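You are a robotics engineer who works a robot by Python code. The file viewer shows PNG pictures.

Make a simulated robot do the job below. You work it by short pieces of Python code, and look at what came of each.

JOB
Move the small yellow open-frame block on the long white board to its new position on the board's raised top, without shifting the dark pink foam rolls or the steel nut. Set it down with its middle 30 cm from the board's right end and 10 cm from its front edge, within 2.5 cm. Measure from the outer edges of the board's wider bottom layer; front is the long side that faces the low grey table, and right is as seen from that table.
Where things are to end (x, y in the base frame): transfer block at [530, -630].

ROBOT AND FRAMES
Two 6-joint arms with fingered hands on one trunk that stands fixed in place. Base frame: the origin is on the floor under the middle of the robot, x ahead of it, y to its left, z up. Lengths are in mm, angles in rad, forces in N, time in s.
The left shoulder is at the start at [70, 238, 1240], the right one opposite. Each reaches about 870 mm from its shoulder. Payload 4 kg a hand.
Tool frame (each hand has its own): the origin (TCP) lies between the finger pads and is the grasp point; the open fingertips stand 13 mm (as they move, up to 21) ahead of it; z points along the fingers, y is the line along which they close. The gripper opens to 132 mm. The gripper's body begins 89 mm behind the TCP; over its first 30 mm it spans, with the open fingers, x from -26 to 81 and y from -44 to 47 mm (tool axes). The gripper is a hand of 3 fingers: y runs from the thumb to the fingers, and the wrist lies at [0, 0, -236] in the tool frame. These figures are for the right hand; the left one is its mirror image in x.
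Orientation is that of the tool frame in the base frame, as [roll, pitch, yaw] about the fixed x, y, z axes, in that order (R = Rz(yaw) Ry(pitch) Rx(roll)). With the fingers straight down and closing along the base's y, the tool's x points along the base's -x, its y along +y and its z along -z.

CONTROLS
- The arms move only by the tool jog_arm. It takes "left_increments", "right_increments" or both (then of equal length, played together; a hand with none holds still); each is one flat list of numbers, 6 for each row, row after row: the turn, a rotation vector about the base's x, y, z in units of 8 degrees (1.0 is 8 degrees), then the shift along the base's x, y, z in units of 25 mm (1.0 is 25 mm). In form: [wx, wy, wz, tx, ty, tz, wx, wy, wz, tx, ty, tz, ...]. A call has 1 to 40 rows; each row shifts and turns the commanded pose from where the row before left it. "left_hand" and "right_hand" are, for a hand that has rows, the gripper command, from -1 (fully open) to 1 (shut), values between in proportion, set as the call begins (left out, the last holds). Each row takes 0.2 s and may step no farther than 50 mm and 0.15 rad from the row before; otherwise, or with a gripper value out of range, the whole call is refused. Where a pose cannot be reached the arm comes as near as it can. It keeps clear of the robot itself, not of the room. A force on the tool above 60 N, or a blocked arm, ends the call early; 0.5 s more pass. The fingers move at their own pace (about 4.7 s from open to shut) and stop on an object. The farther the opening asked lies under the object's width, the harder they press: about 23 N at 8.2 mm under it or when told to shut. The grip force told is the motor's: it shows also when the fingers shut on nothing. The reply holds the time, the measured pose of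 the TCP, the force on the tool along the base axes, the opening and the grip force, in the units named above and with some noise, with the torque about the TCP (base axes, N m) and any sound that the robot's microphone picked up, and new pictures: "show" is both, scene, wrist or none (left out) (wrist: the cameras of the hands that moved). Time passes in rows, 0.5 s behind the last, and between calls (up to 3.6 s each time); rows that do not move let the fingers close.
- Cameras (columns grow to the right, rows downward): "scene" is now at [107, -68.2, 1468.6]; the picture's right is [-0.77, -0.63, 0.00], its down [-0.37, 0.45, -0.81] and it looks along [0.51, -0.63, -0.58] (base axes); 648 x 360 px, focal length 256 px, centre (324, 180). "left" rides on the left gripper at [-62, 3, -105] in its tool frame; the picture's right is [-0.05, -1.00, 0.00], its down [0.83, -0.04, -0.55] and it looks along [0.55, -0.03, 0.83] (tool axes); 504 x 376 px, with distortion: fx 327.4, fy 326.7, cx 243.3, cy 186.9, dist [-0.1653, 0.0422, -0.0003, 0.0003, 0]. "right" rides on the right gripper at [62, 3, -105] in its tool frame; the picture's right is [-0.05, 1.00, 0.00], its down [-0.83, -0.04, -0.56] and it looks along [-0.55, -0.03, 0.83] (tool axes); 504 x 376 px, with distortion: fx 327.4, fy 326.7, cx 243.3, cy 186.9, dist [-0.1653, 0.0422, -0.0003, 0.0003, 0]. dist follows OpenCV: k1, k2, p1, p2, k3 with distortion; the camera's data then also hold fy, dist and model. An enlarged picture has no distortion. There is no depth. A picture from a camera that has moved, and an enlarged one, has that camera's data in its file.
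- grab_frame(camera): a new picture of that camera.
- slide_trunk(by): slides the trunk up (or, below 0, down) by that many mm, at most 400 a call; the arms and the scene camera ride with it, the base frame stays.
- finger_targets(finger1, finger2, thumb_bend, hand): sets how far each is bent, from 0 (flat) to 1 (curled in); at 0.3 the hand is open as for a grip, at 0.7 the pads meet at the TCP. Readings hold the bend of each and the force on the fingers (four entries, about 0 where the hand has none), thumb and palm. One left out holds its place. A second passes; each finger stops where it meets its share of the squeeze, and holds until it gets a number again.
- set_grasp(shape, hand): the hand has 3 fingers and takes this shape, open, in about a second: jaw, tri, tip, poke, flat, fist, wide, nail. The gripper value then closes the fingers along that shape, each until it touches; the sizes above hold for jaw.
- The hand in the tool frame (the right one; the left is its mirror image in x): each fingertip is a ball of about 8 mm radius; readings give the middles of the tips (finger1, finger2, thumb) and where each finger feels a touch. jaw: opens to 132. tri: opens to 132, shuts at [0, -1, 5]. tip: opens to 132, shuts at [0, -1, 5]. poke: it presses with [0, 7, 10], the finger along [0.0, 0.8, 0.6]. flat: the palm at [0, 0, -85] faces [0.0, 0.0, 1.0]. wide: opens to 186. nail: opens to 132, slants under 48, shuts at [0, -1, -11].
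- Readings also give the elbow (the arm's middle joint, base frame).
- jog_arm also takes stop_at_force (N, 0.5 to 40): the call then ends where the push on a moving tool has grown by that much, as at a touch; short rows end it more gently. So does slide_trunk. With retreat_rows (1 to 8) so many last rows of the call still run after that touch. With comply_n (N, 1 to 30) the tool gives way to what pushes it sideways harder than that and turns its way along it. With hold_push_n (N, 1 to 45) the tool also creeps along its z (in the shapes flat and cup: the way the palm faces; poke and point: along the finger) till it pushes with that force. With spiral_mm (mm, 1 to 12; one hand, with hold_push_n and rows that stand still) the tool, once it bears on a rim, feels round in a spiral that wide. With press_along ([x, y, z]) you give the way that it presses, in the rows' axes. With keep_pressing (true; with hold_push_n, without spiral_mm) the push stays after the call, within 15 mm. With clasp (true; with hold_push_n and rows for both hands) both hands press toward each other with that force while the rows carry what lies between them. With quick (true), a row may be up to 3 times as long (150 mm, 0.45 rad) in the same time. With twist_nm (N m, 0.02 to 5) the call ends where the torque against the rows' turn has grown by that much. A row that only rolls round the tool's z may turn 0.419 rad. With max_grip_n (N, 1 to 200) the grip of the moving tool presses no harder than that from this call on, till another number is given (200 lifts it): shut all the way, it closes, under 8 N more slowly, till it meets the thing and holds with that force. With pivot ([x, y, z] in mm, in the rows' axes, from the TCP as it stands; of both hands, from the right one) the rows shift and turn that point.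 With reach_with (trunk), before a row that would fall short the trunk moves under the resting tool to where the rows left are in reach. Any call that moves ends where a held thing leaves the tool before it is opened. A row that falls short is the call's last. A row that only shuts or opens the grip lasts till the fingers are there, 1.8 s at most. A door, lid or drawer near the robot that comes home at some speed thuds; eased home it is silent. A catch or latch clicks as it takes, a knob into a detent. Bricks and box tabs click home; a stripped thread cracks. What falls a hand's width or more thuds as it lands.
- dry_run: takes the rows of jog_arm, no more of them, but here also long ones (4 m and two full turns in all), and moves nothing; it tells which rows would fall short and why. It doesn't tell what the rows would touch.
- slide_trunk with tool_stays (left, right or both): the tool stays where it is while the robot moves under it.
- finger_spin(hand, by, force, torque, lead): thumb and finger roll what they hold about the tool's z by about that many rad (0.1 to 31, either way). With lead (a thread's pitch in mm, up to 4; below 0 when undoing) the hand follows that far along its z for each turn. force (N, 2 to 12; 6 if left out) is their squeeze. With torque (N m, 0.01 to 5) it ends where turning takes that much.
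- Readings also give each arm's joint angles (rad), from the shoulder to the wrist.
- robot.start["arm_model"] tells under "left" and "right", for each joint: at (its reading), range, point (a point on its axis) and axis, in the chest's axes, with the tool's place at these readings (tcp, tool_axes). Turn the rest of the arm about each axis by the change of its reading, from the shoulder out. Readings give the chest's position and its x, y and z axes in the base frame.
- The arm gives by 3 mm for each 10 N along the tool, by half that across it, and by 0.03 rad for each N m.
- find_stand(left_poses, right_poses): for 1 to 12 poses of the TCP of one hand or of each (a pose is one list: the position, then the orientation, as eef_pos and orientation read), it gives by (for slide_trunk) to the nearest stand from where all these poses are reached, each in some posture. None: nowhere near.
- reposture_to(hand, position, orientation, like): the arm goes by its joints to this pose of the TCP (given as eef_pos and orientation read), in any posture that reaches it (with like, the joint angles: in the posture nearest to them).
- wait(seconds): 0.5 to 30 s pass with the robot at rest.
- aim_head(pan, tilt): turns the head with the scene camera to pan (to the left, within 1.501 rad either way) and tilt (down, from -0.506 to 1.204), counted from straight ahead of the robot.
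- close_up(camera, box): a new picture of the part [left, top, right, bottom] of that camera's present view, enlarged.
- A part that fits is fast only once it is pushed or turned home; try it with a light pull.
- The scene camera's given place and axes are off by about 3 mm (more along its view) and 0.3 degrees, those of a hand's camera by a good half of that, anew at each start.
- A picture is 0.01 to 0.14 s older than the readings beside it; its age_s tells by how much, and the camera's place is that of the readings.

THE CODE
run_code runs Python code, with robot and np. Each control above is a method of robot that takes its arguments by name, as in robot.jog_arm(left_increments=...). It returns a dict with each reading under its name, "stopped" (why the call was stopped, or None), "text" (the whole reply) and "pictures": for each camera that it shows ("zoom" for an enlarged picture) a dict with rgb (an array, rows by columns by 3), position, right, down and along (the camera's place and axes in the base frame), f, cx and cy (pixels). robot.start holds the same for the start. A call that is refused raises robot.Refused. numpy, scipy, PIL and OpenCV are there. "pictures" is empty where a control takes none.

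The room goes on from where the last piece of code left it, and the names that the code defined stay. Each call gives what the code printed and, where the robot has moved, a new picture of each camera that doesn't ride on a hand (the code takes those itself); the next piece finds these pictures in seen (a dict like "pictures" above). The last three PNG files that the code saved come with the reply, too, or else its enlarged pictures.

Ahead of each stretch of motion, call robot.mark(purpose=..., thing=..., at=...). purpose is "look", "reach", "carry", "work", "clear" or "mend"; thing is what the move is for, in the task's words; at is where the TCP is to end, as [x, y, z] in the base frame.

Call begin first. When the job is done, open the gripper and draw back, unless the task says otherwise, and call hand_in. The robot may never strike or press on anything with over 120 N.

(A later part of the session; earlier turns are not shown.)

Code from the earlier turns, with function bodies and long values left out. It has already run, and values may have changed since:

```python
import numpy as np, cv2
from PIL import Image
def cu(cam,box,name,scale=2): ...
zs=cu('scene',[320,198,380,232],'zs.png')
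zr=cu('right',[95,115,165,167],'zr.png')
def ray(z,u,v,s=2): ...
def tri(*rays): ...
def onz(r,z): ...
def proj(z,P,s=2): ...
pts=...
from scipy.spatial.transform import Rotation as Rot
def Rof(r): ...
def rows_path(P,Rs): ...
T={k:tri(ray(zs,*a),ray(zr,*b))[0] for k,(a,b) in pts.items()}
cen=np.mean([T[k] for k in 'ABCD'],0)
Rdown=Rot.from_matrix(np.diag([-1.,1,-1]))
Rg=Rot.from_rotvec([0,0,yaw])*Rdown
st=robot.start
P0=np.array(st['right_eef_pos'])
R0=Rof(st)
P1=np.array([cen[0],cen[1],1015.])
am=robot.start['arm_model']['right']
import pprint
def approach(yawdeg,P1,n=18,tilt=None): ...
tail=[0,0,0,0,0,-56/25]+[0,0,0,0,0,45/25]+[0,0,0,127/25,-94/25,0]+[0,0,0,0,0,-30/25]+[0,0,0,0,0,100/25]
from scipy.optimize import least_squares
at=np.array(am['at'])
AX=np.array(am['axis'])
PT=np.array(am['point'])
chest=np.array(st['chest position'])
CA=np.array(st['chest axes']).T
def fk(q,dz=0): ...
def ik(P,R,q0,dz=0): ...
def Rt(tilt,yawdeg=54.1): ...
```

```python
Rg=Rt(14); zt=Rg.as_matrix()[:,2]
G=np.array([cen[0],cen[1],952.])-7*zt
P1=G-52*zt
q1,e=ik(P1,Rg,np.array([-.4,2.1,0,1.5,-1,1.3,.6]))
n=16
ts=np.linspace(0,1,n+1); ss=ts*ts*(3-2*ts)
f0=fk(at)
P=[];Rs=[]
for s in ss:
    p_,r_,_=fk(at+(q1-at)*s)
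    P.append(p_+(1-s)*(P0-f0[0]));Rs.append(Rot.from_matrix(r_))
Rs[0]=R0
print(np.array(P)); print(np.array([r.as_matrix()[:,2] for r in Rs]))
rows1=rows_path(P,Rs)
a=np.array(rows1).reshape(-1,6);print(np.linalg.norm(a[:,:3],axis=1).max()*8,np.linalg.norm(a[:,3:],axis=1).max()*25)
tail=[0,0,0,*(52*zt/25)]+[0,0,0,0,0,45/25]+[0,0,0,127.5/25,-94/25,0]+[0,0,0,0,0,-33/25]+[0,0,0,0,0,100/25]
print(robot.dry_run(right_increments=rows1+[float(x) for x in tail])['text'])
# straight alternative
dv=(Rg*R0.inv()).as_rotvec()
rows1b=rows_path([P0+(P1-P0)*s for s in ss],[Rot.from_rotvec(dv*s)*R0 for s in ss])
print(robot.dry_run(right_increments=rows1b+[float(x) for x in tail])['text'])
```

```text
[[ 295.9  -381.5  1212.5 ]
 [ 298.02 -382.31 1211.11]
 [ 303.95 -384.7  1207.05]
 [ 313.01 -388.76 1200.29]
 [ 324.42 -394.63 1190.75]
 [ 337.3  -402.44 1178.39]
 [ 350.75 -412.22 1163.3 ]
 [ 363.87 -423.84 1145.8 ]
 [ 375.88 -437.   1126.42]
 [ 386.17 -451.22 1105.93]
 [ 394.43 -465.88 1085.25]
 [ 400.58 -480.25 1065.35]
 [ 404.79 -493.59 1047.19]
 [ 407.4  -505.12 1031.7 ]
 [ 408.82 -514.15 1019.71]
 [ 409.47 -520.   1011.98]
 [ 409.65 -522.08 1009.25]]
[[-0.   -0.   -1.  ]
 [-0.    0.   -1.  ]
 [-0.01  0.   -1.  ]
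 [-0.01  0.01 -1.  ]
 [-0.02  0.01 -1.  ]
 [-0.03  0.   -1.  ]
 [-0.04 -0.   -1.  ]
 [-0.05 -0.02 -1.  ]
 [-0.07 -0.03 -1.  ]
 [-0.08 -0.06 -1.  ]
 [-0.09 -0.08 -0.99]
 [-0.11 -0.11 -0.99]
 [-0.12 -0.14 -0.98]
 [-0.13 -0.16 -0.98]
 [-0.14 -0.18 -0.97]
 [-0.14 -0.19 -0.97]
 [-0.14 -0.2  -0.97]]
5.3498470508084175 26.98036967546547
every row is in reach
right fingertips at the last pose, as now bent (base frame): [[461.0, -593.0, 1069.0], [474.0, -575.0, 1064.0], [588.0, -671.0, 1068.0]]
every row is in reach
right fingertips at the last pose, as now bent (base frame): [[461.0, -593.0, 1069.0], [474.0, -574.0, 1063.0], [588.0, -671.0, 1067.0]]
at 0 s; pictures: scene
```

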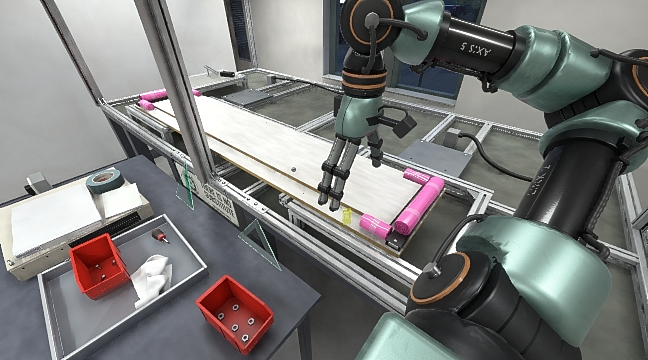

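```python
robot.mark(purpose='reach',thing='small yellow open-frame block',at=[float(x) for x in G])
r=robot.jog_arm(right_increments=rows1,right_hand=0.45,show='wrist')
print(r['text'])
Image.fromarray(r['pictures']['right']['rgb']).resize((1008,752),Image.LANCZOS).save('r1.png')
```

```text
time: 3.7
left_eef_pos: [314.7, 325.4, 1134.4]
left_orientation: [-3.14, -0.004, -3.141]
left_wrist_force: [0.0, 0.2, -0.2]
left_wrist_torque: [0.03, 0.02, 0.02]
left_width: 132.2
left_gripper_force: 0.2
left_shape: jaw
left_bend: [0.3, 0.3, 0.3]
left_finger forces: [0.1, 0.0, 0.0, 0.1, 0.0, 0.1]
left_fingertips: [[-12.1, 74.5, 4.9], [12.0, 73.9, 5.5], [0.7, -74.6, 4.0]]
left_joint angles: [0.253, 2.213, 0.0, 2.391, -0.929, 1.316, -0.922]
left_elbow: [48.0, 496.4, 1434.2]
right_eef_pos: [409.5, -523.5, 1009.7]
right_orientation: [3.137, -0.238, -2.201]
right_wrist_force: [0.1, 0.0, -0.2]
right_wrist_torque: [-0.01, -0.03, -0.03]
right_width: 35.3
right_gripper_force: 0.1
right_shape: jaw
right_bend: [0.59, 0.59, 0.59]
right_finger forces: [0.0, 0.0, 0.0, 0.0, 0.0, 0.0]
right_fingertips: [[11.6, 25.9, 5.5], [-11.6, 26.0, 5.7], [0.2, -26.5, 3.9]]
right_joint angles: [-0.387, 2.098, 0.0, 1.799, -1.304, 1.265, 0.918]
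right_elbow: [159.3, -512.4, 1378.3]
right joints allow a turn about the tool's z of: [2.094, -3.84]
trunk travel left (down, up): [-686.0, 254.0]
chest position: [1.9, 0.1, 1239.6]
chest axes: [[1.0, 0.0, -0.0016], [0.0, 1.0, 0.0003], [0.0016, -0.0003, 1.0]]
head pan, tilt: [-0.885, 0.623]
at 4 s; pictures: scene, r1.png
```

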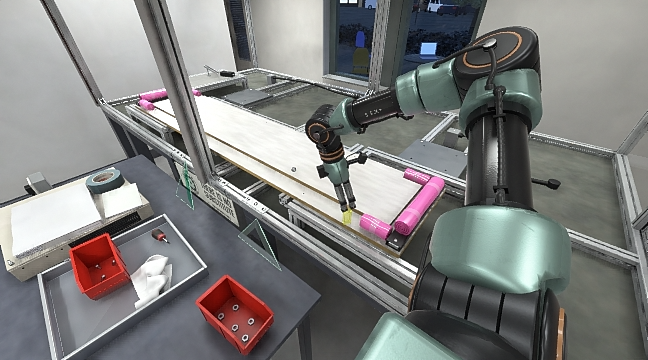

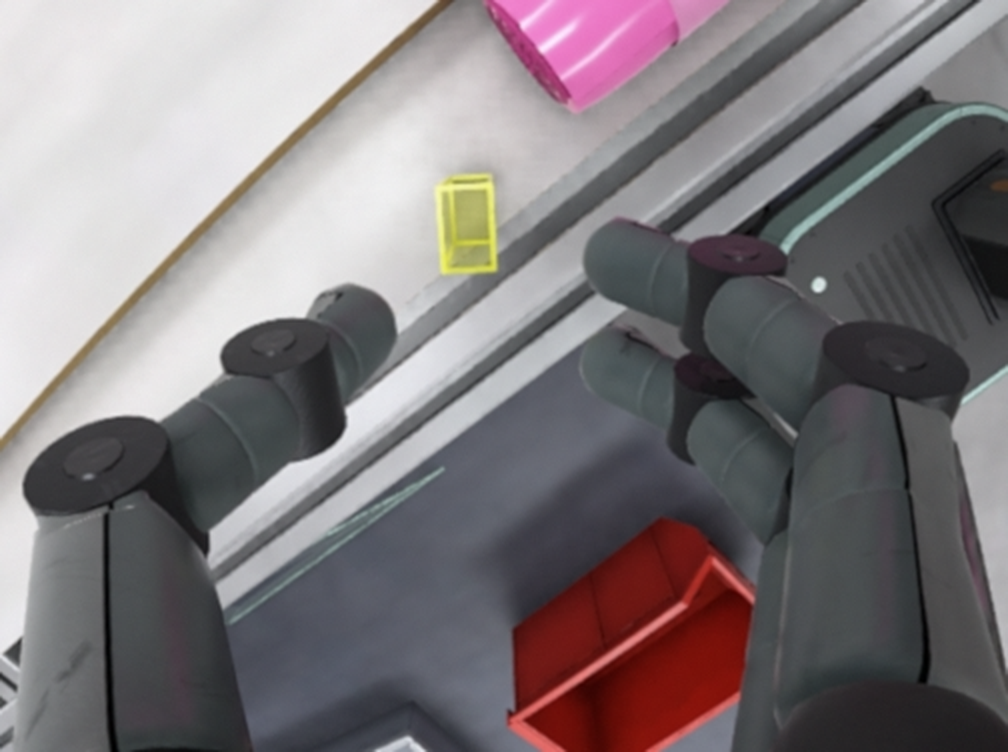

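```python
zr4=cu('right',[190,78,278,144],'zr4.png')
for k in T: print(k,np.round(proj(zr4,T[k])))
zs4=cu('scene',[305,185,395,235],'zs4.png')
for k in T: print(k,np.round(proj(zs4,T[k])))
Rn=Rof(r).as_matrix();Pn=np.array(r['right_eef_pos'])
for t in r['right_fingertips']: print(Pn+Rn@t,np.round(proj(zs4,Pn+Rn@t)))
```

```text
zr4.png {'position': array([ 386.1, -549.3, 1126.2]), 'right': array([-0.78,  0.63, -0.01]), 'down': array([0.59, 0.73, 0.34]), 'along': array([ 0.22,  0.26, -0.94]), 'f': 1795.7, 'cx': 304.5, 'cy': 612.6, 'age_s': 0.092} (376, 504, 3)
A [458. 702.]
B [420. 201.]
C [742. 185.]
D [760. 686.]
C' [709. 126.]
D' [727. 519.]
zs4.png {'position': array([ 107.8,  -68.4, 1468.5]), 'right': array([-0.77, -0.63,  0.  ]), 'down': array([-0.37,  0.45, -0.81]), 'along': array([ 0.51, -0.63, -0.58]), 'f': 1843.2, 'cx': 136.8, 'cy': -36.0, 'age_s': 0.082} (360, 648, 3)
A [548. 353.]
B [650. 336.]
C [673. 381.]
D [569. 400.]
C' [657. 551.]
D' [558. 569.]
[ 381.16 -518.35 1007.21] [663. 297.]
[ 394.34 -500.12 1001.54] [547. 341.]
[ 430.22 -540.03 1005.84] [519. 142.]
at 4 s; pictures: zr4.png, zs4.png
```

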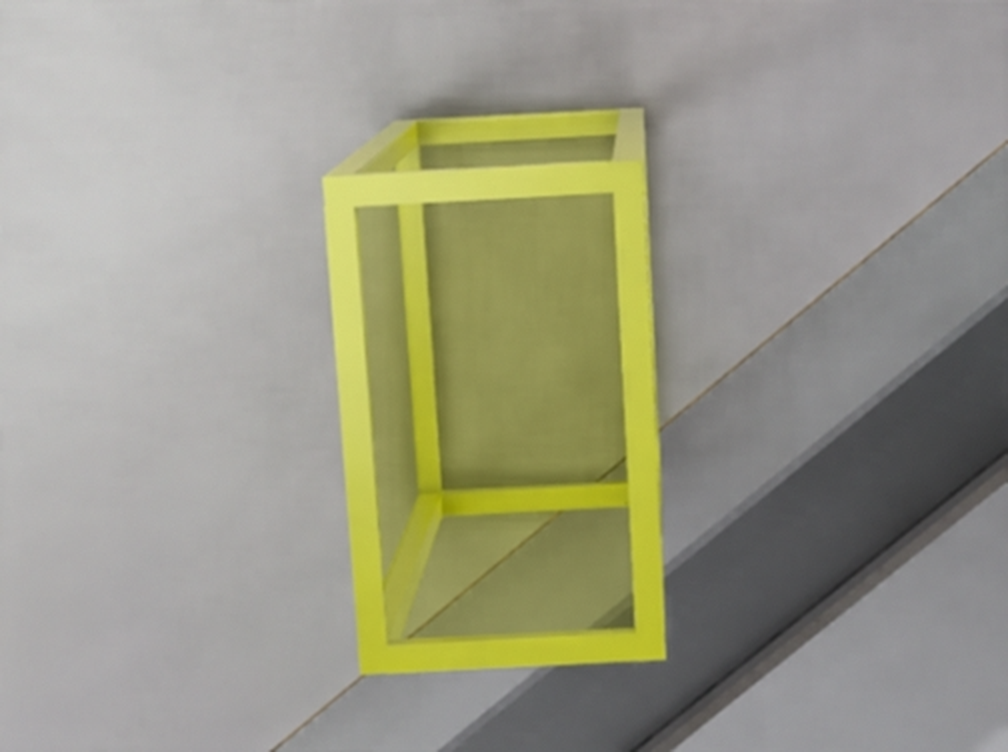

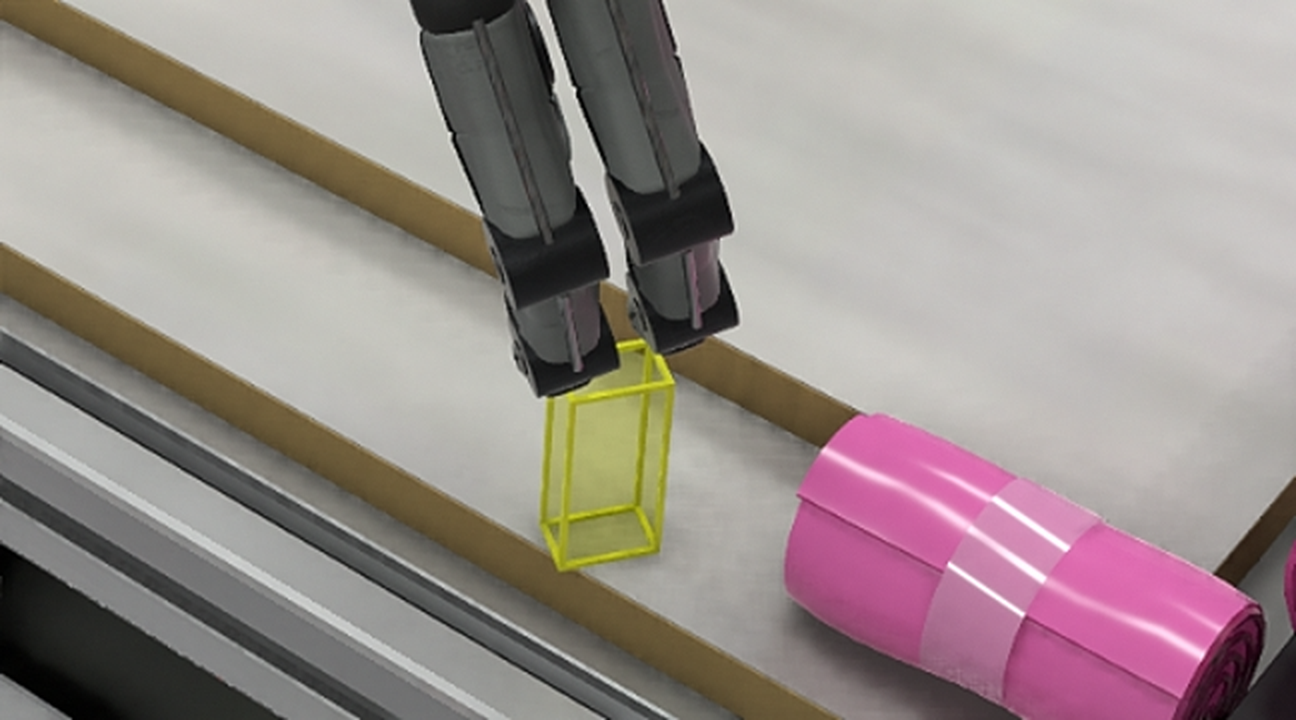

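```python
p4={'A':(361,675),'B':(323,177),'C':(648,160),'D':(666,659),"C'":(644,108)}
for k in p4:
    print(k,'hand-hand',*tri(ray(zr,*pts[k][1]),ray(zr4,*p4[k])),'scene-hand',*tri(ray(zs,*pts[k][0]),ray(zr4,*p4[k])),'all',*tri(ray(zs,*pts[k][0]),ray(zr,*pts[k][1]),ray(zr4,*p4[k])))
z=robot.close_up(camera='right',box=[140,70,360,234]);zr5=z['pictures']['zoom']
im=cv2.resize(zr5['rgb'],None,fx=2,fy=2,interpolation=cv2.INTER_CUBIC)
print(z.keys())
for t in r['right_fingertips']:
    X=Pn+Rn@t;u,v=proj(zr5,X);d=(X-zr5['position'])@zr5['along']
    cv2.circle(im,(int(u),int(v)),int(8*2*zr5['f']/d),(255,0,0),1)
Image.fromarray(im).save('zr5.png')
```

```text
A hand-hand [ 417.02 -531.75  960.7 ] [0.2, 0.2] scene-hand [ 415.65 -532.41  963.02] [0.8, 0.8] all [ 415.86 -531.88  962.75] [1.3, 1.1, 0.6]
B hand-hand [ 404.05 -549.64  960.64] [0.4, 0.4] scene-hand [ 402.86 -550.2   962.54] [0.8, 0.8] all [ 403.1  -549.67  962.4 ] [1.3, 1.1, 0.5]
C hand-hand [ 392.41 -541.12  961.32] [0.4, 0.4] scene-hand [ 391.4  -541.8   962.86] [0.7, 0.7] all [ 391.65 -541.25  962.75] [1.2, 1.1, 0.4]
D hand-hand [ 405.55 -523.41  960.83] [0.2, 0.2] scene-hand [ 404.43 -524.18  962.84] [0.7, 0.7] all [ 404.63 -523.64  962.59] [1.2, 1.1, 0.5]
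C' hand-hand [ 392.55 -541.15  912.99] [0.4, 0.4] scene-hand [ 391.65 -541.78  914.84] [0.6, 0.6] all [ 391.84 -541.24  914.73] [1.1, 1.1, 0.4]
dict_keys(['stopped', 'text', '2.20 times; it has an f, cx and cy of its own', 'pictures'])
at 4 s; pictures: zr5.png
```

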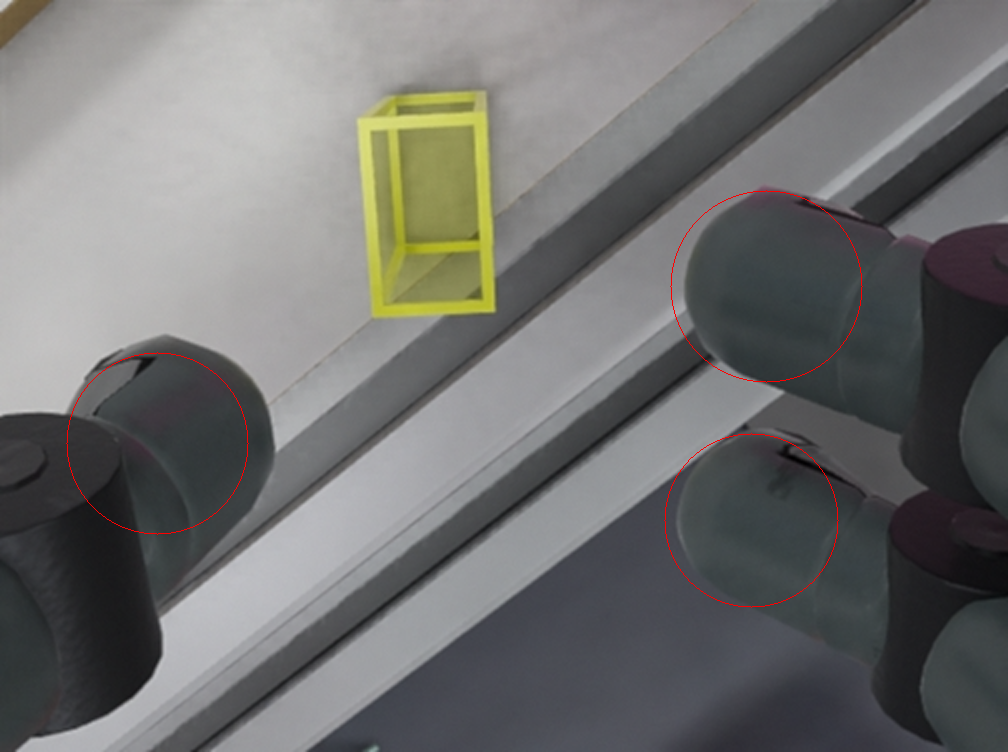

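```python
def line(d,n):
    ts=np.linspace(0,1,n+1); s=np.diff(ts*ts*(3-2*ts)); out=[]
    for k in s: out+=[0,0,0]+[float(x) for x in np.array(d)*k/25]
    return out
def rep(r):
    print('stopped',r['stopped']);print('\n'.join(l for l in r['text'].splitlines() if not l.startswith('left')))
B0=np.array([404.6,-537.3,947.])
G=B0-5*zt
robot.mark(purpose='reach',thing='small yellow open-frame block',at=[float(x) for x in G])
r=robot.jog_arm(right_increments=line(G-Pn,7),show='wrist');rep(r);print(G)
def handview(r,name):
    z=robot.close_up(camera='right',box=[140,70,360,234])['pictures']['zoom']
    im=cv2.resize(z['rgb'],None,fx=2,fy=2,interpolation=cv2.INTER_CUBIC)
    Image.fromarray(im).save(name);return z
zr6=handview(r,'zr6.png')
zs6=cu('scene',[305,185,395,235],'zs6.png')
```

```text
stopped None
time: 6.1
right_eef_pos: [403.4, -534.6, 952.6]
right_orientation: [3.137, -0.241, -2.194]
right_wrist_force: [1.3, 0.3, 0.5]
right_wrist_torque: [0.0, 0.01, 0.0]
right_width: 35.3
right_gripper_force: 0.0
right_shape: jaw
right_bend: [0.59, 0.59, 0.59]
right_finger forces: [0.0, 0.0, 0.1, 0.0, 0.1, 0.0]
right_fingertips: [[11.6, 25.9, 5.5], [-11.6, 26.0, 5.7], [0.2, -26.5, 3.9]]
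right_joint angles: [-0.531, 2.065, 0.0, 1.775, -1.368, 1.143, 0.932]
right_elbow: [172.1, -517.7, 1356.1]
right joints allow a turn about the tool's z of: [1.92, -3.84]
trunk travel left (down, up): [-686.0, 254.0]
chest position: [2.0, -0.0, 1239.6]
chest axes: [[1.0, 0.0, -0.0017], [0.0, 1.0, 0.0004], [0.0017, -0.0004, 1.0]]
head pan, tilt: [-0.885, 0.623]
[ 405.31 -536.32  951.85]
zs6.png {'position': array([ 108. ,  -68.4, 1468.5]), 'right': array([-0.77, -0.63,  0.  ]), 'down': array([-0.37,  0.45, -0.81]), 'along': array([ 0.51, -0.63, -0.58]), 'f': 1843.2, 'cx': 136.8, 'cy': -36.0, 'age_s': 0.108} (360, 648, 3)
at 6 s; pictures: scene, zr6.png, zs6.png
```

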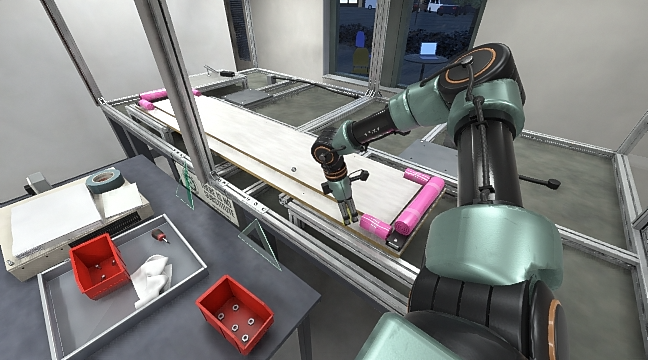

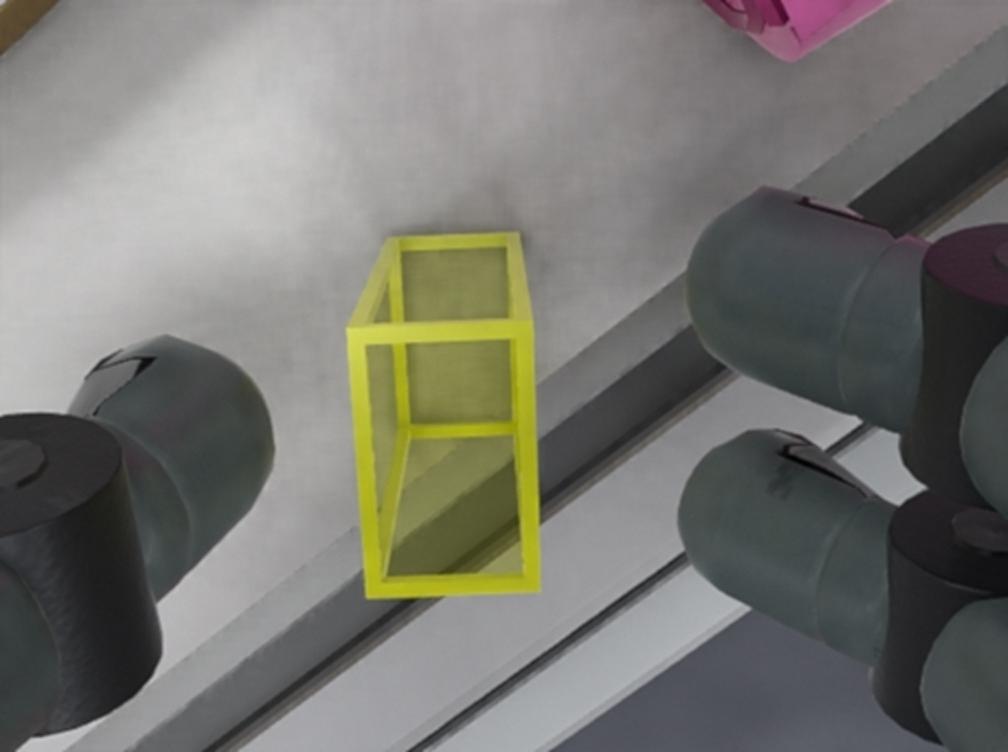

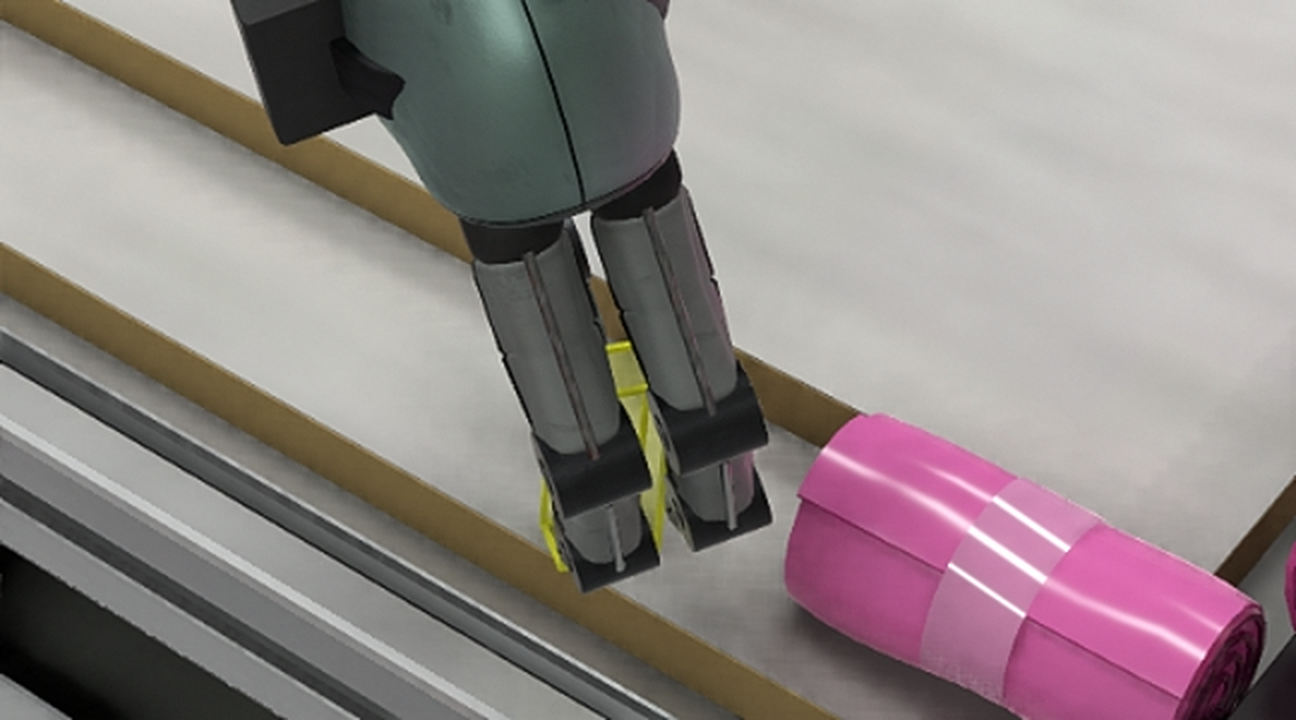

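```python
Rn=Rof(r).as_matrix();Pn=np.array(r['right_eef_pos'])
p6={'A':(366,599),'B':(347,326),'C':(533,319),'D':(541,592)}
Q=[tri(ray(zs,*pts[k][0]),ray(zr4,*p4[k]),ray(zr6,*p6[k]))[0] for k in p6];print(np.array(Q))
Q=np.array([onz(ray(zr6,*p6[k]),962.5) for k in p6]);c6=Q.mean(0);print(c6,np.linalg.norm(Q[0]-Q[1]),np.linalg.norm(Q[1]-Q[2]))
off=Rn.T@(np.array([c6[0],c6[1],947.7])-Pn);print(off)
d=Rn@np.array([np.clip(off[0],-1.5,1.5),-2.5,0]);d[2]=0
r=robot.jog_arm(right_increments=line(d,1)+[0]*6*7,right_hand=1,max_grip_n=8);rep(r)
zr7=handview(r,'zr7.png')
```

```text
[[ 415.3  -532.32  963.03]
 [ 402.4  -550.09  962.65]
 [ 390.99 -541.75  962.97]
 [ 404.02 -524.05  962.96]]
[ 402.54 -536.96  962.5 ] 22.248099008009817 14.029903162451962
[ 1.18 -0.7   5.33]
stopped None
time: 7.8
right_eef_pos: [405.5, -539.0, 951.6]
right_orientation: [3.137, -0.243, -2.194]
right_wrist_force: [-0.4, 0.1, 0.0]
right_mean force: [0.03, -0.24, 0.27]
right_wrist_torque: [-0.01, 0.01, -0.01]
right_width: 10.4
right_gripper_force: 8.1
right_shape: jaw
right_bend: [0.67, 0.67, 0.67]
right_finger forces: [3.6, 3.5, 0.0, 0.1, 7.0, 0.0]
right_fingertips: [[11.4, 12.7, 5.7], [-11.4, 13.2, 4.9], [0.4, -13.9, 3.4]]
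right_touch: [[10.2, 7.6, 5.0], [-10.7, 6.8, 5.4], [0.1, -6.9, 3.3]]
right_joint angles: [-0.538, 2.07, 0.0, 1.763, -1.36, 1.138, 0.922]
right_elbow: [174.9, -519.1, 1354.5]
right joints allow a turn about the tool's z of: [2.094, -3.84]
trunk travel left (down, up): [-686.0, 254.0]
chest position: [2.1, -0.1, 1239.6]
chest axes: [[1.0, 0.0, -0.0017], [0.0, 1.0, 0.0005], [0.0017, -0.0005, 1.0]]
head pan, tilt: [-0.885, 0.623]
at 8 s; pictures: scene, zr7.png
```

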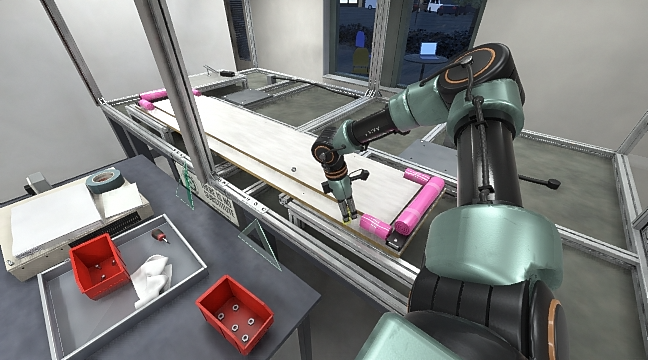

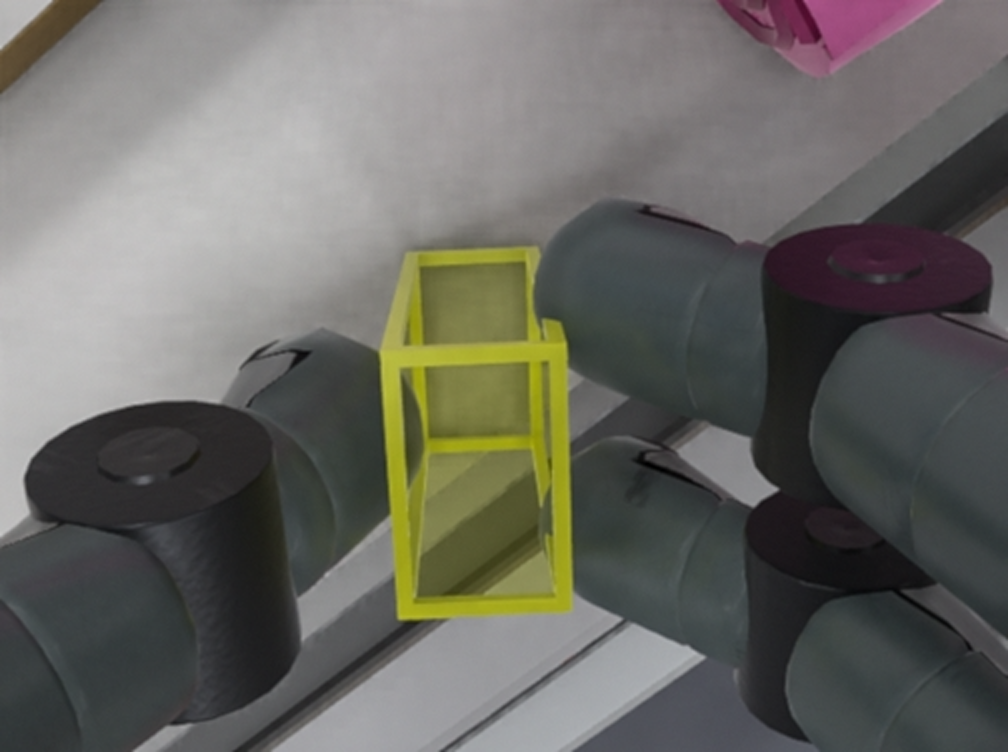

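```python
Pg=np.array(r['right_eef_pos'])
Pe=np.array([529.2,-627.0,Pg[2]+15.3+7])
n=15
ts=np.linspace(0,1,n+1); ss=ts*ts*(3-2*ts)
c1=Pg+[0,0,75];c2=Pe+[0,0,45]
P=[(1-s)**3*Pg+3*s*(1-s)**2*c1+3*s*s*(1-s)*c2+s**3*Pe for s in ss]
rows=rows_path(P,[Rg]*len(P))
dr=robot.dry_run(right_increments=rows+[0,0,0,0,0,-0.5])['text'];print(dr)
if 'every row' in dr:
    robot.mark(purpose='carry',thing='small yellow open-frame block',at=[529.2,-627.0,float(Pg[2]+15.3)])
    r=robot.jog_arm(right_increments=rows);rep(r)
    zr8=handview(r,'zr8.png')
    zs8=cu('scene',[285,160,375,210],'zs8.png')
```

```text
every row is in reach
right fingertips at the last pose, as now bent (base frame): [[511.0, -628.0, 960.0], [525.0, -609.0, 954.0], [540.0, -634.0, 958.0]]
stopped None
time: 11.3
right_eef_pos: [528.9, -626.9, 974.1]
right_orientation: [3.141, -0.244, -2.196]
right_wrist_force: [0.5, -0.2, -0.8]
right_wrist_torque: [0.0, -0.02, -0.01]
right_width: 10.5
right_gripper_force: 7.3
right_shape: jaw
right_bend: [0.67, 0.67, 0.67]
right_finger forces: [3.7, 3.7, 0.0, 0.0, 7.3, 0.0]
right_fingertips: [[11.4, 12.7, 5.7], [-11.4, 13.2, 4.9], [0.4, -13.9, 3.4]]
right_touch: [[10.1, 7.6, 5.3], [-11.4, 6.4, 4.8], [0.0, -6.5, 3.2]]
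right_joint angles: [-1.086, 2.456, 0.0, 0.904, -0.607, 1.131, 0.286]
right_elbow: [301.6, -443.6, 1328.3]
right joints allow a turn about the tool's z of: [2.618, -3.142]
trunk travel left (down, up): [-686.0, 254.0]
chest position: [2.5, -0.5, 1239.7]
chest axes: [[1.0, 0.0, -0.0022], [0.0, 1.0, 0.0003], [0.0022, -0.0003, 1.0]]
head pan, tilt: [-0.885, 0.623]
zs8.png {'position': array([ 108.7,  -68.3, 1468.4]), 'right': array([-0.77, -0.63,  0.  ]), 'down': array([-0.37,  0.45, -0.81]), 'along': array([ 0.51, -0.63, -0.59]), 'f': 1843.2, 'cx': 280.8, 'cy': 144.0, 'age_s': 0.086} (360, 648, 3)
at 11 s; pictures: scene, zr8.png, zs8.png
```

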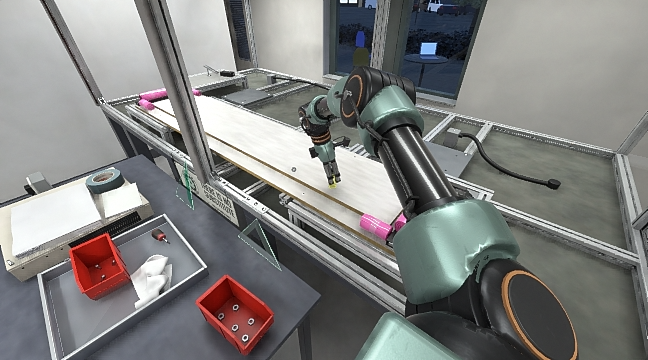

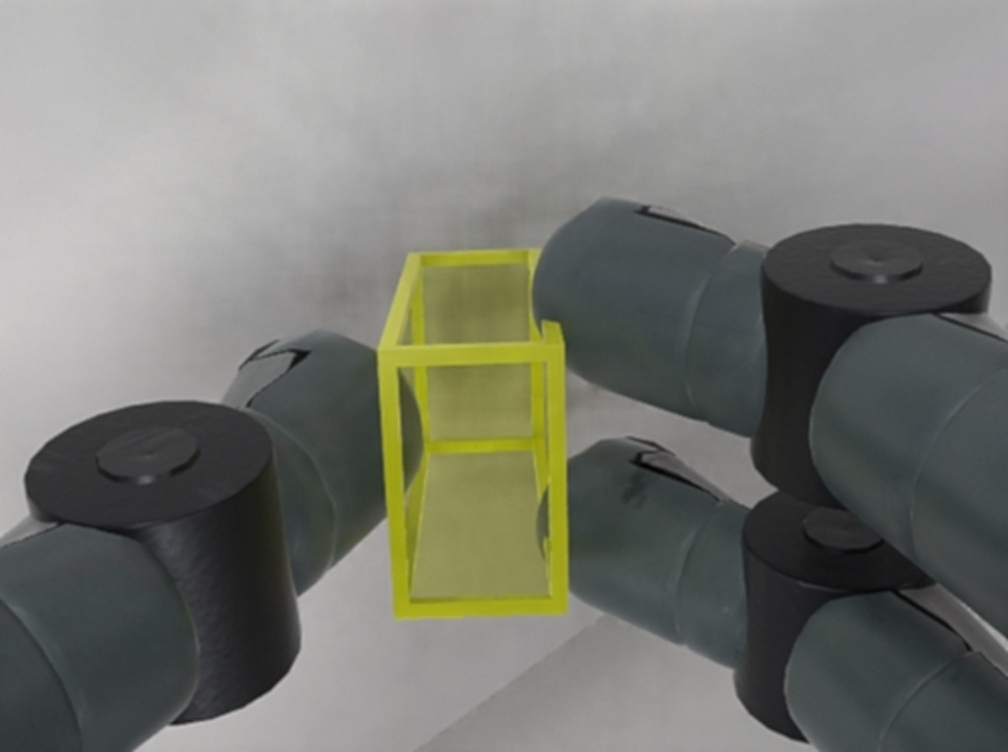

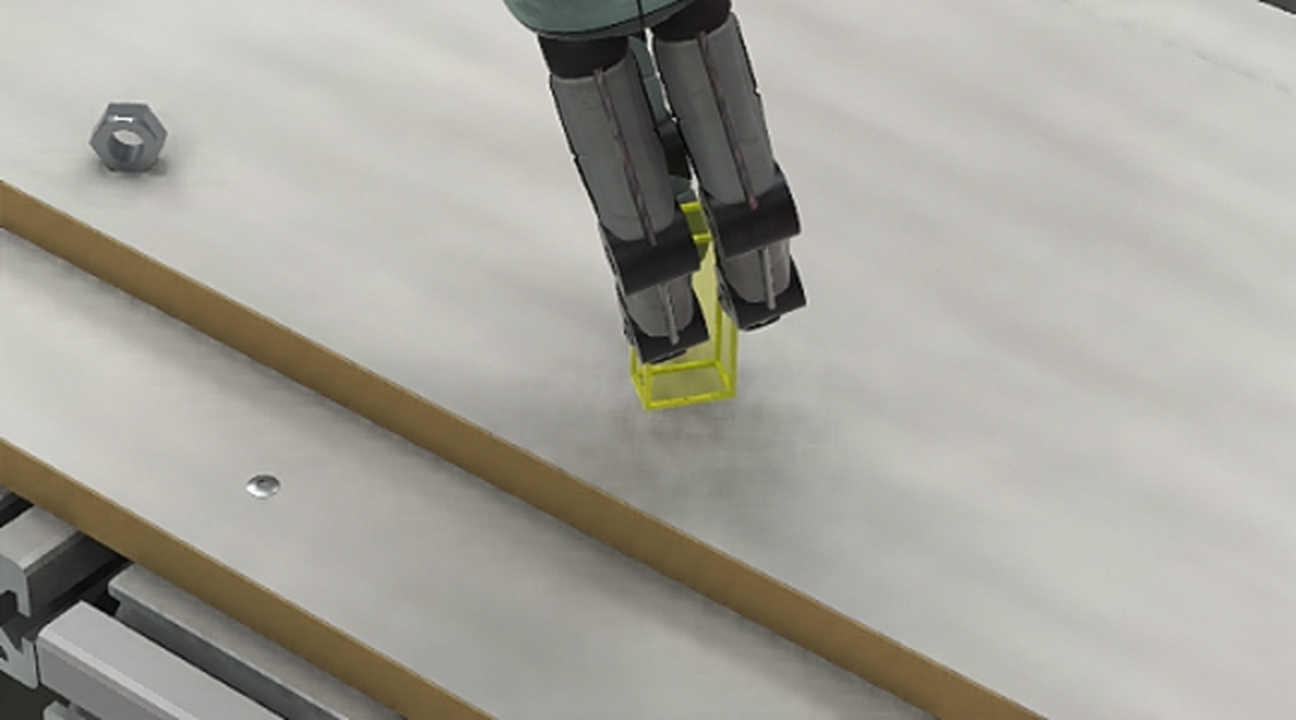

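```python
rows=[]
for dz in (2,2,1.2,1,.8,.7,.7,.6): rows+=[0,0,0,0,0,-dz/25]
r=robot.jog_arm(right_increments=rows,stop_at_force=2.0);rep(r)
zr9=handview(r,'zr9.png')
zs9=cu('scene',[285,160,375,210],'zs9.png')
```

```text
stopped stopped in row 8 (right hand): the held thing left the tool; the commanded pose is now the measured one
time: 13.0
right_eef_pos: [529.5, -625.8, 966.0]
right_orientation: [3.141, -0.244, -2.196]
right_wrist_force: [0.8, 0.5, -1.1]
right_wrist_torque: [0.02, -0.04, 0.0]
right_width: 2.4
right_gripper_force: 0.0
right_shape: jaw
right_bend: [0.7, 0.7, 0.71]
right_finger forces: [0.0, 0.1, 0.0, 0.0, 0.1, 0.0]
right_fingertips: [[12.4, 7.8, 5.5], [-12.6, 8.0, 5.6], [-0.1, -6.3, 3.1]]
right_joint angles: [-1.107, 2.457, 0.0, 0.897, -0.597, 1.119, 0.284]
right_elbow: [307.5, -440.2, 1322.4]
right joints allow a turn about the tool's z of: [2.618, -3.142]
trunk travel left (down, up): [-686.0, 254.0]
chest position: [2.6, -0.5, 1239.7]
chest axes: [[1.0, 0.0, -0.0023], [0.0, 1.0, 0.0003], [0.0023, -0.0003, 1.0]]
head pan, tilt: [-0.885, 0.623]
stopped in row 8 (right hand): the held thing left the tool; the commanded pose is now the measured one
zs9.png {'position': array([ 108.7,  -68.4, 1468.4]), 'right': array([-0.77, -0.63,  0.  ]), 'down': array([-0.37,  0.45, -0.81]), 'along': array([ 0.51, -0.63, -0.59]), 'f': 1843.2, 'cx': 280.8, 'cy': 144.0, 'age_s': 0.111} (360, 648, 3)
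at 13 s; pictures: scene, zr9.png, zs9.png
```

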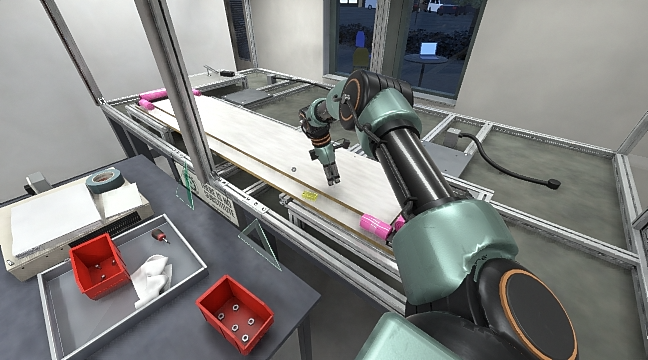

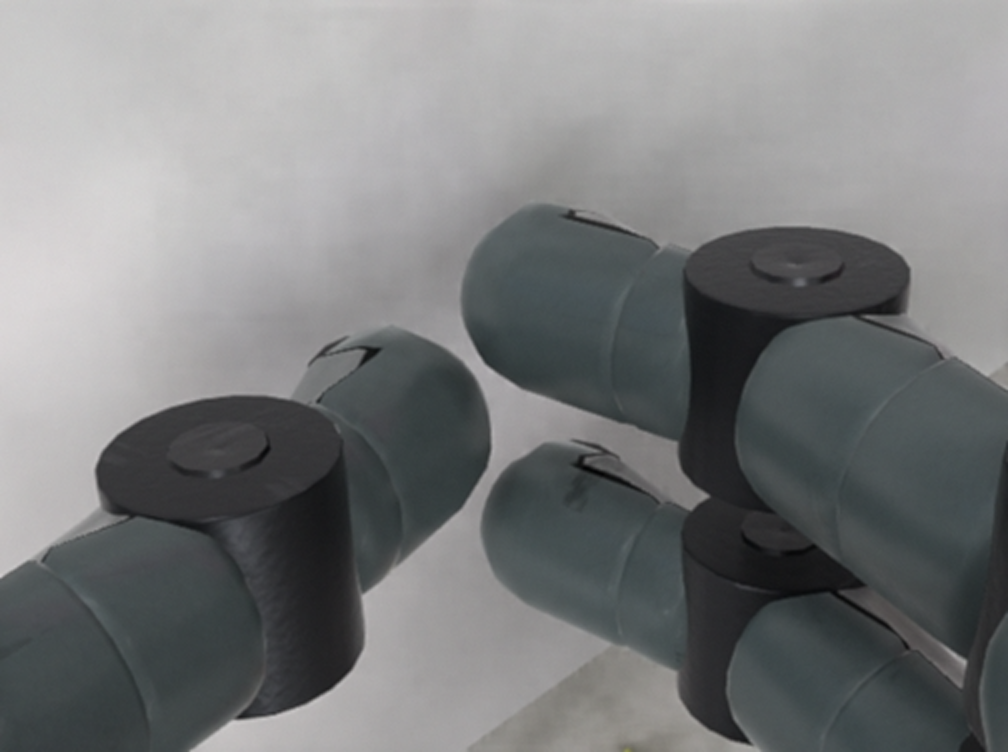

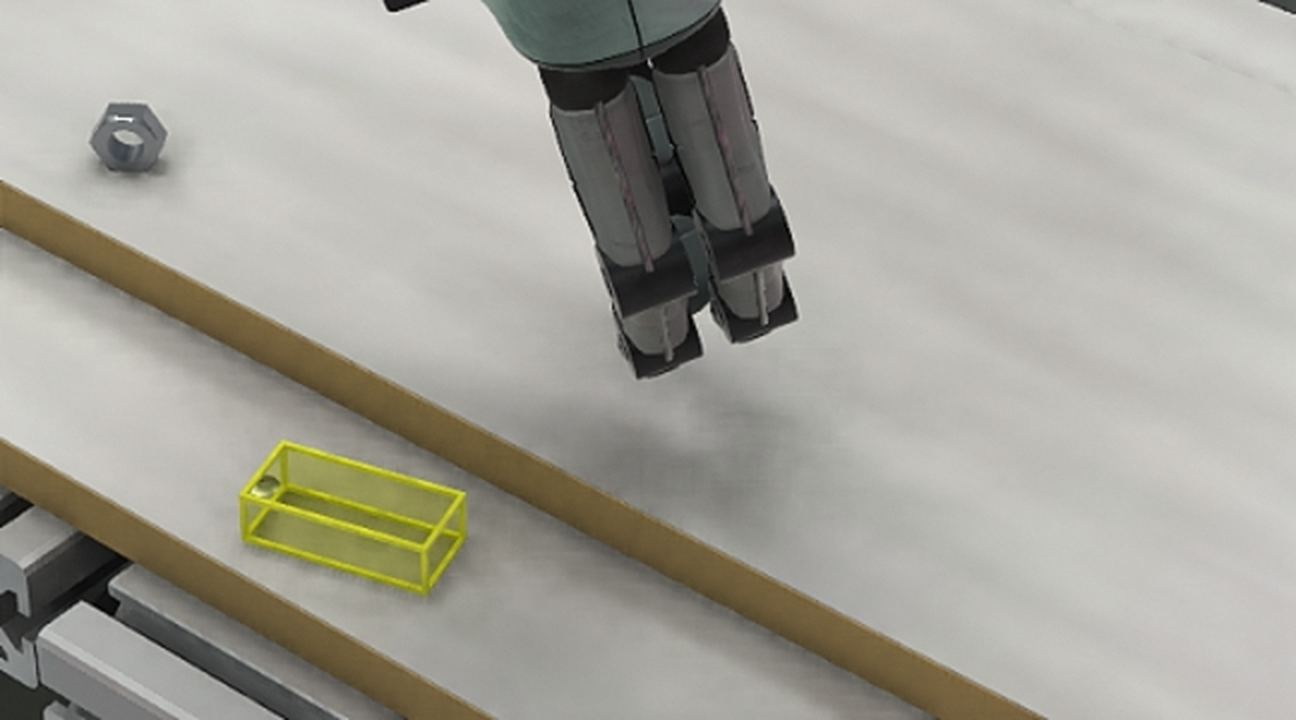

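```python
zs10=cu('scene',[280,179,340,213],'zs10.png')
g=robot.grab_frame(camera='right')['pictures']['right']
Image.fromarray(g['rgb']).resize((1008,752),Image.LANCZOS).save('r10.png')
zr10=cu('right',[220,215,360,320],'zr10.png')
```

```text
zs10.png {'position': array([ 108.7,  -68.4, 1468.4]), 'right': array([-0.77, -0.63,  0.  ]), 'down': array([-0.37,  0.45, -0.81]), 'along': array([ 0.51, -0.63, -0.59]), 'f': 2710.6, 'cx': 472.2, 'cy': 10.6, 'age_s': 0.111} (360, 648, 3)
zr10.png {'position': array([ 505.4, -650.9, 1082.9]), 'right': array([-0.78,  0.63, -0.01]), 'down': array([0.59, 0.74, 0.34]), 'along': array([ 0.22,  0.26, -0.94]), 'f': 1099.3, 'cx': 86.1, 'cy': -95.0, 'age_s': 0.087} (376, 504, 3)
at 13 s; pictures: zs10.png, r10.png, zr10.png
```

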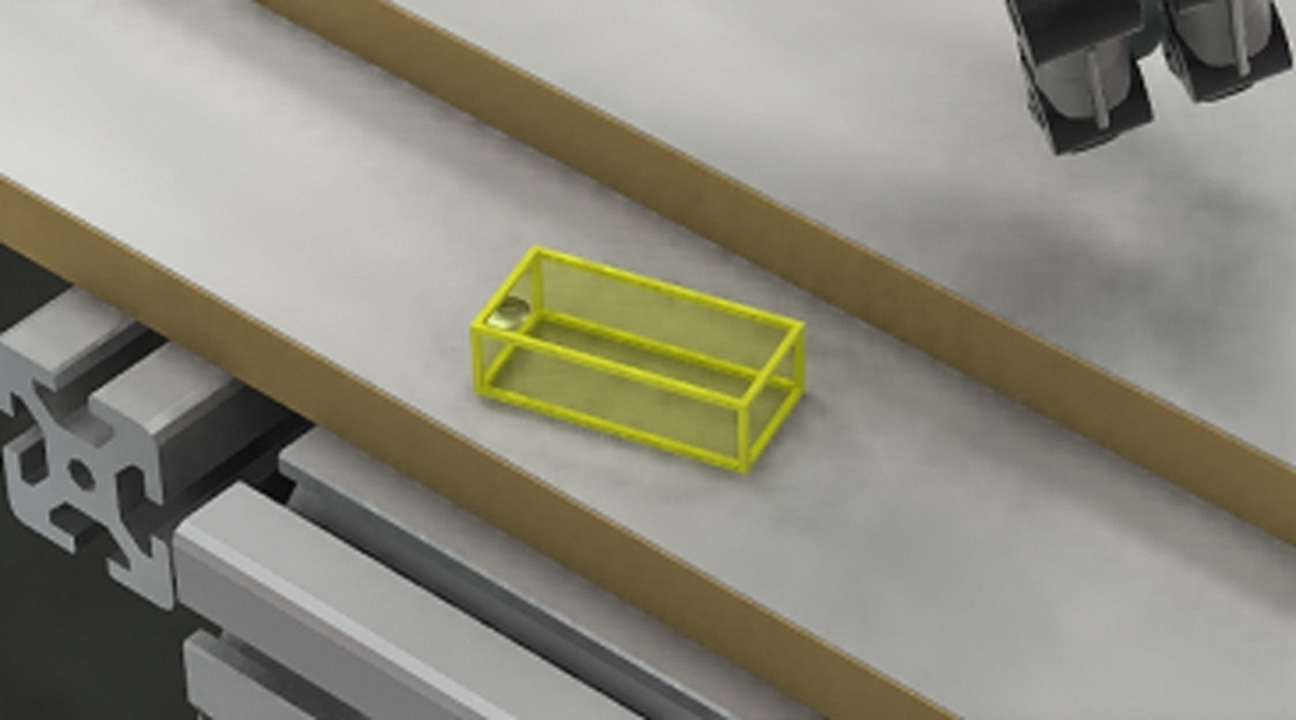

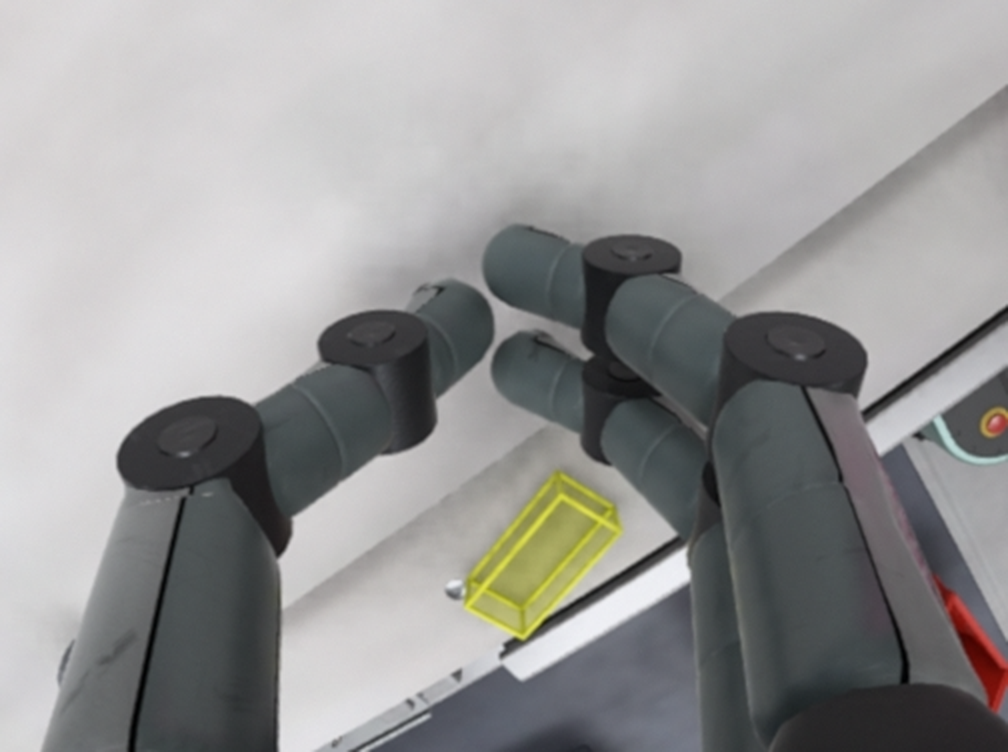

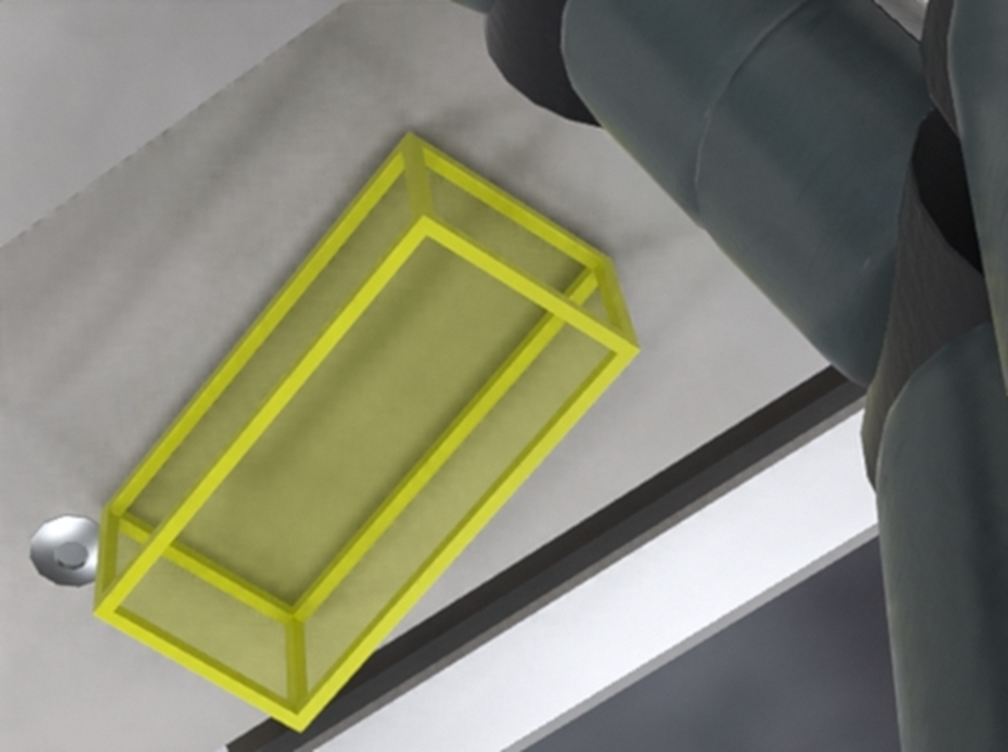

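```python
pl={'farback':((536,246),(93,612)),'nearback':((805,323),(424,214)),'nearfront':((743,406),(640,349)),'farfront':((471,326),(301,733))}
L={}
for k,(a,b) in pl.items():
    L[k],e=tri(ray(zs10,*a),ray(zr10,*b));print(k,L[k],e,onz(ray(zr10,*b),928.5))
print('low',*tri(ray(zs10,744,475),ray(zr10,609,258)),*tri(ray(zs10,804,393),ray(zr10,409,130)))
print('screw',*tri(ray(zs10,508,313),ray(zr10,68,550)))
# front rail screws: first hand view zr3 and the scene
zs11=cu('scene',[195,150,305,280],'zs11.png')
zs12=cu('scene',[270,85,400,195],'zs12.png')
g=robot.grab_frame(camera='left')['pictures']['left']
Image.fromarray(g['rgb']).resize((1008,752),Image.LANCZOS).save('l10.png')
```

```text
farback [ 592.19 -557.03  929.91] [0.2, 0.2] [ 592.8  -556.25  928.5 ]
nearback [ 547.03 -570.23  929.22] [0.1, 0.1] [ 547.35 -569.78  928.5 ]
nearfront [ 541.13 -548.93  928.87] [0.2, 0.2] [ 541.06 -548.78  928.5 ]
farfront [ 586.33 -535.71  929.73] [0.2, 0.2] [ 586.74 -534.92  928.5 ]
low [ 541.24 -548.9   914.79] [0.2, 0.2] [ 547.16 -569.99  914.89] [0.0, 0.0]
screw [ 597.6  -554.88  914.98] [0.2, 0.2]
zs11.png {'position': array([ 108.7,  -68.4, 1468.4]), 'right': array([-0.77, -0.63,  0.  ]), 'down': array([-0.37,  0.45, -0.81]), 'along': array([ 0.51, -0.63, -0.59]), 'f': 708.9, 'cx': 528.9, 'cy': 83.1, 'age_s': 0.111} (360, 648, 3)
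zs12.png {'position': array([ 108.7,  -68.4, 1468.4]), 'right': array([-0.77, -0.63,  0.  ]), 'down': array([-0.37,  0.45, -0.81]), 'along': array([ 0.51, -0.63, -0.59]), 'f': 837.8, 'cx': 288.0, 'cy': 310.9, 'age_s': 0.111} (360, 648, 3)
at 13 s; pictures: zs11.png, zs12.png, l10.png
```

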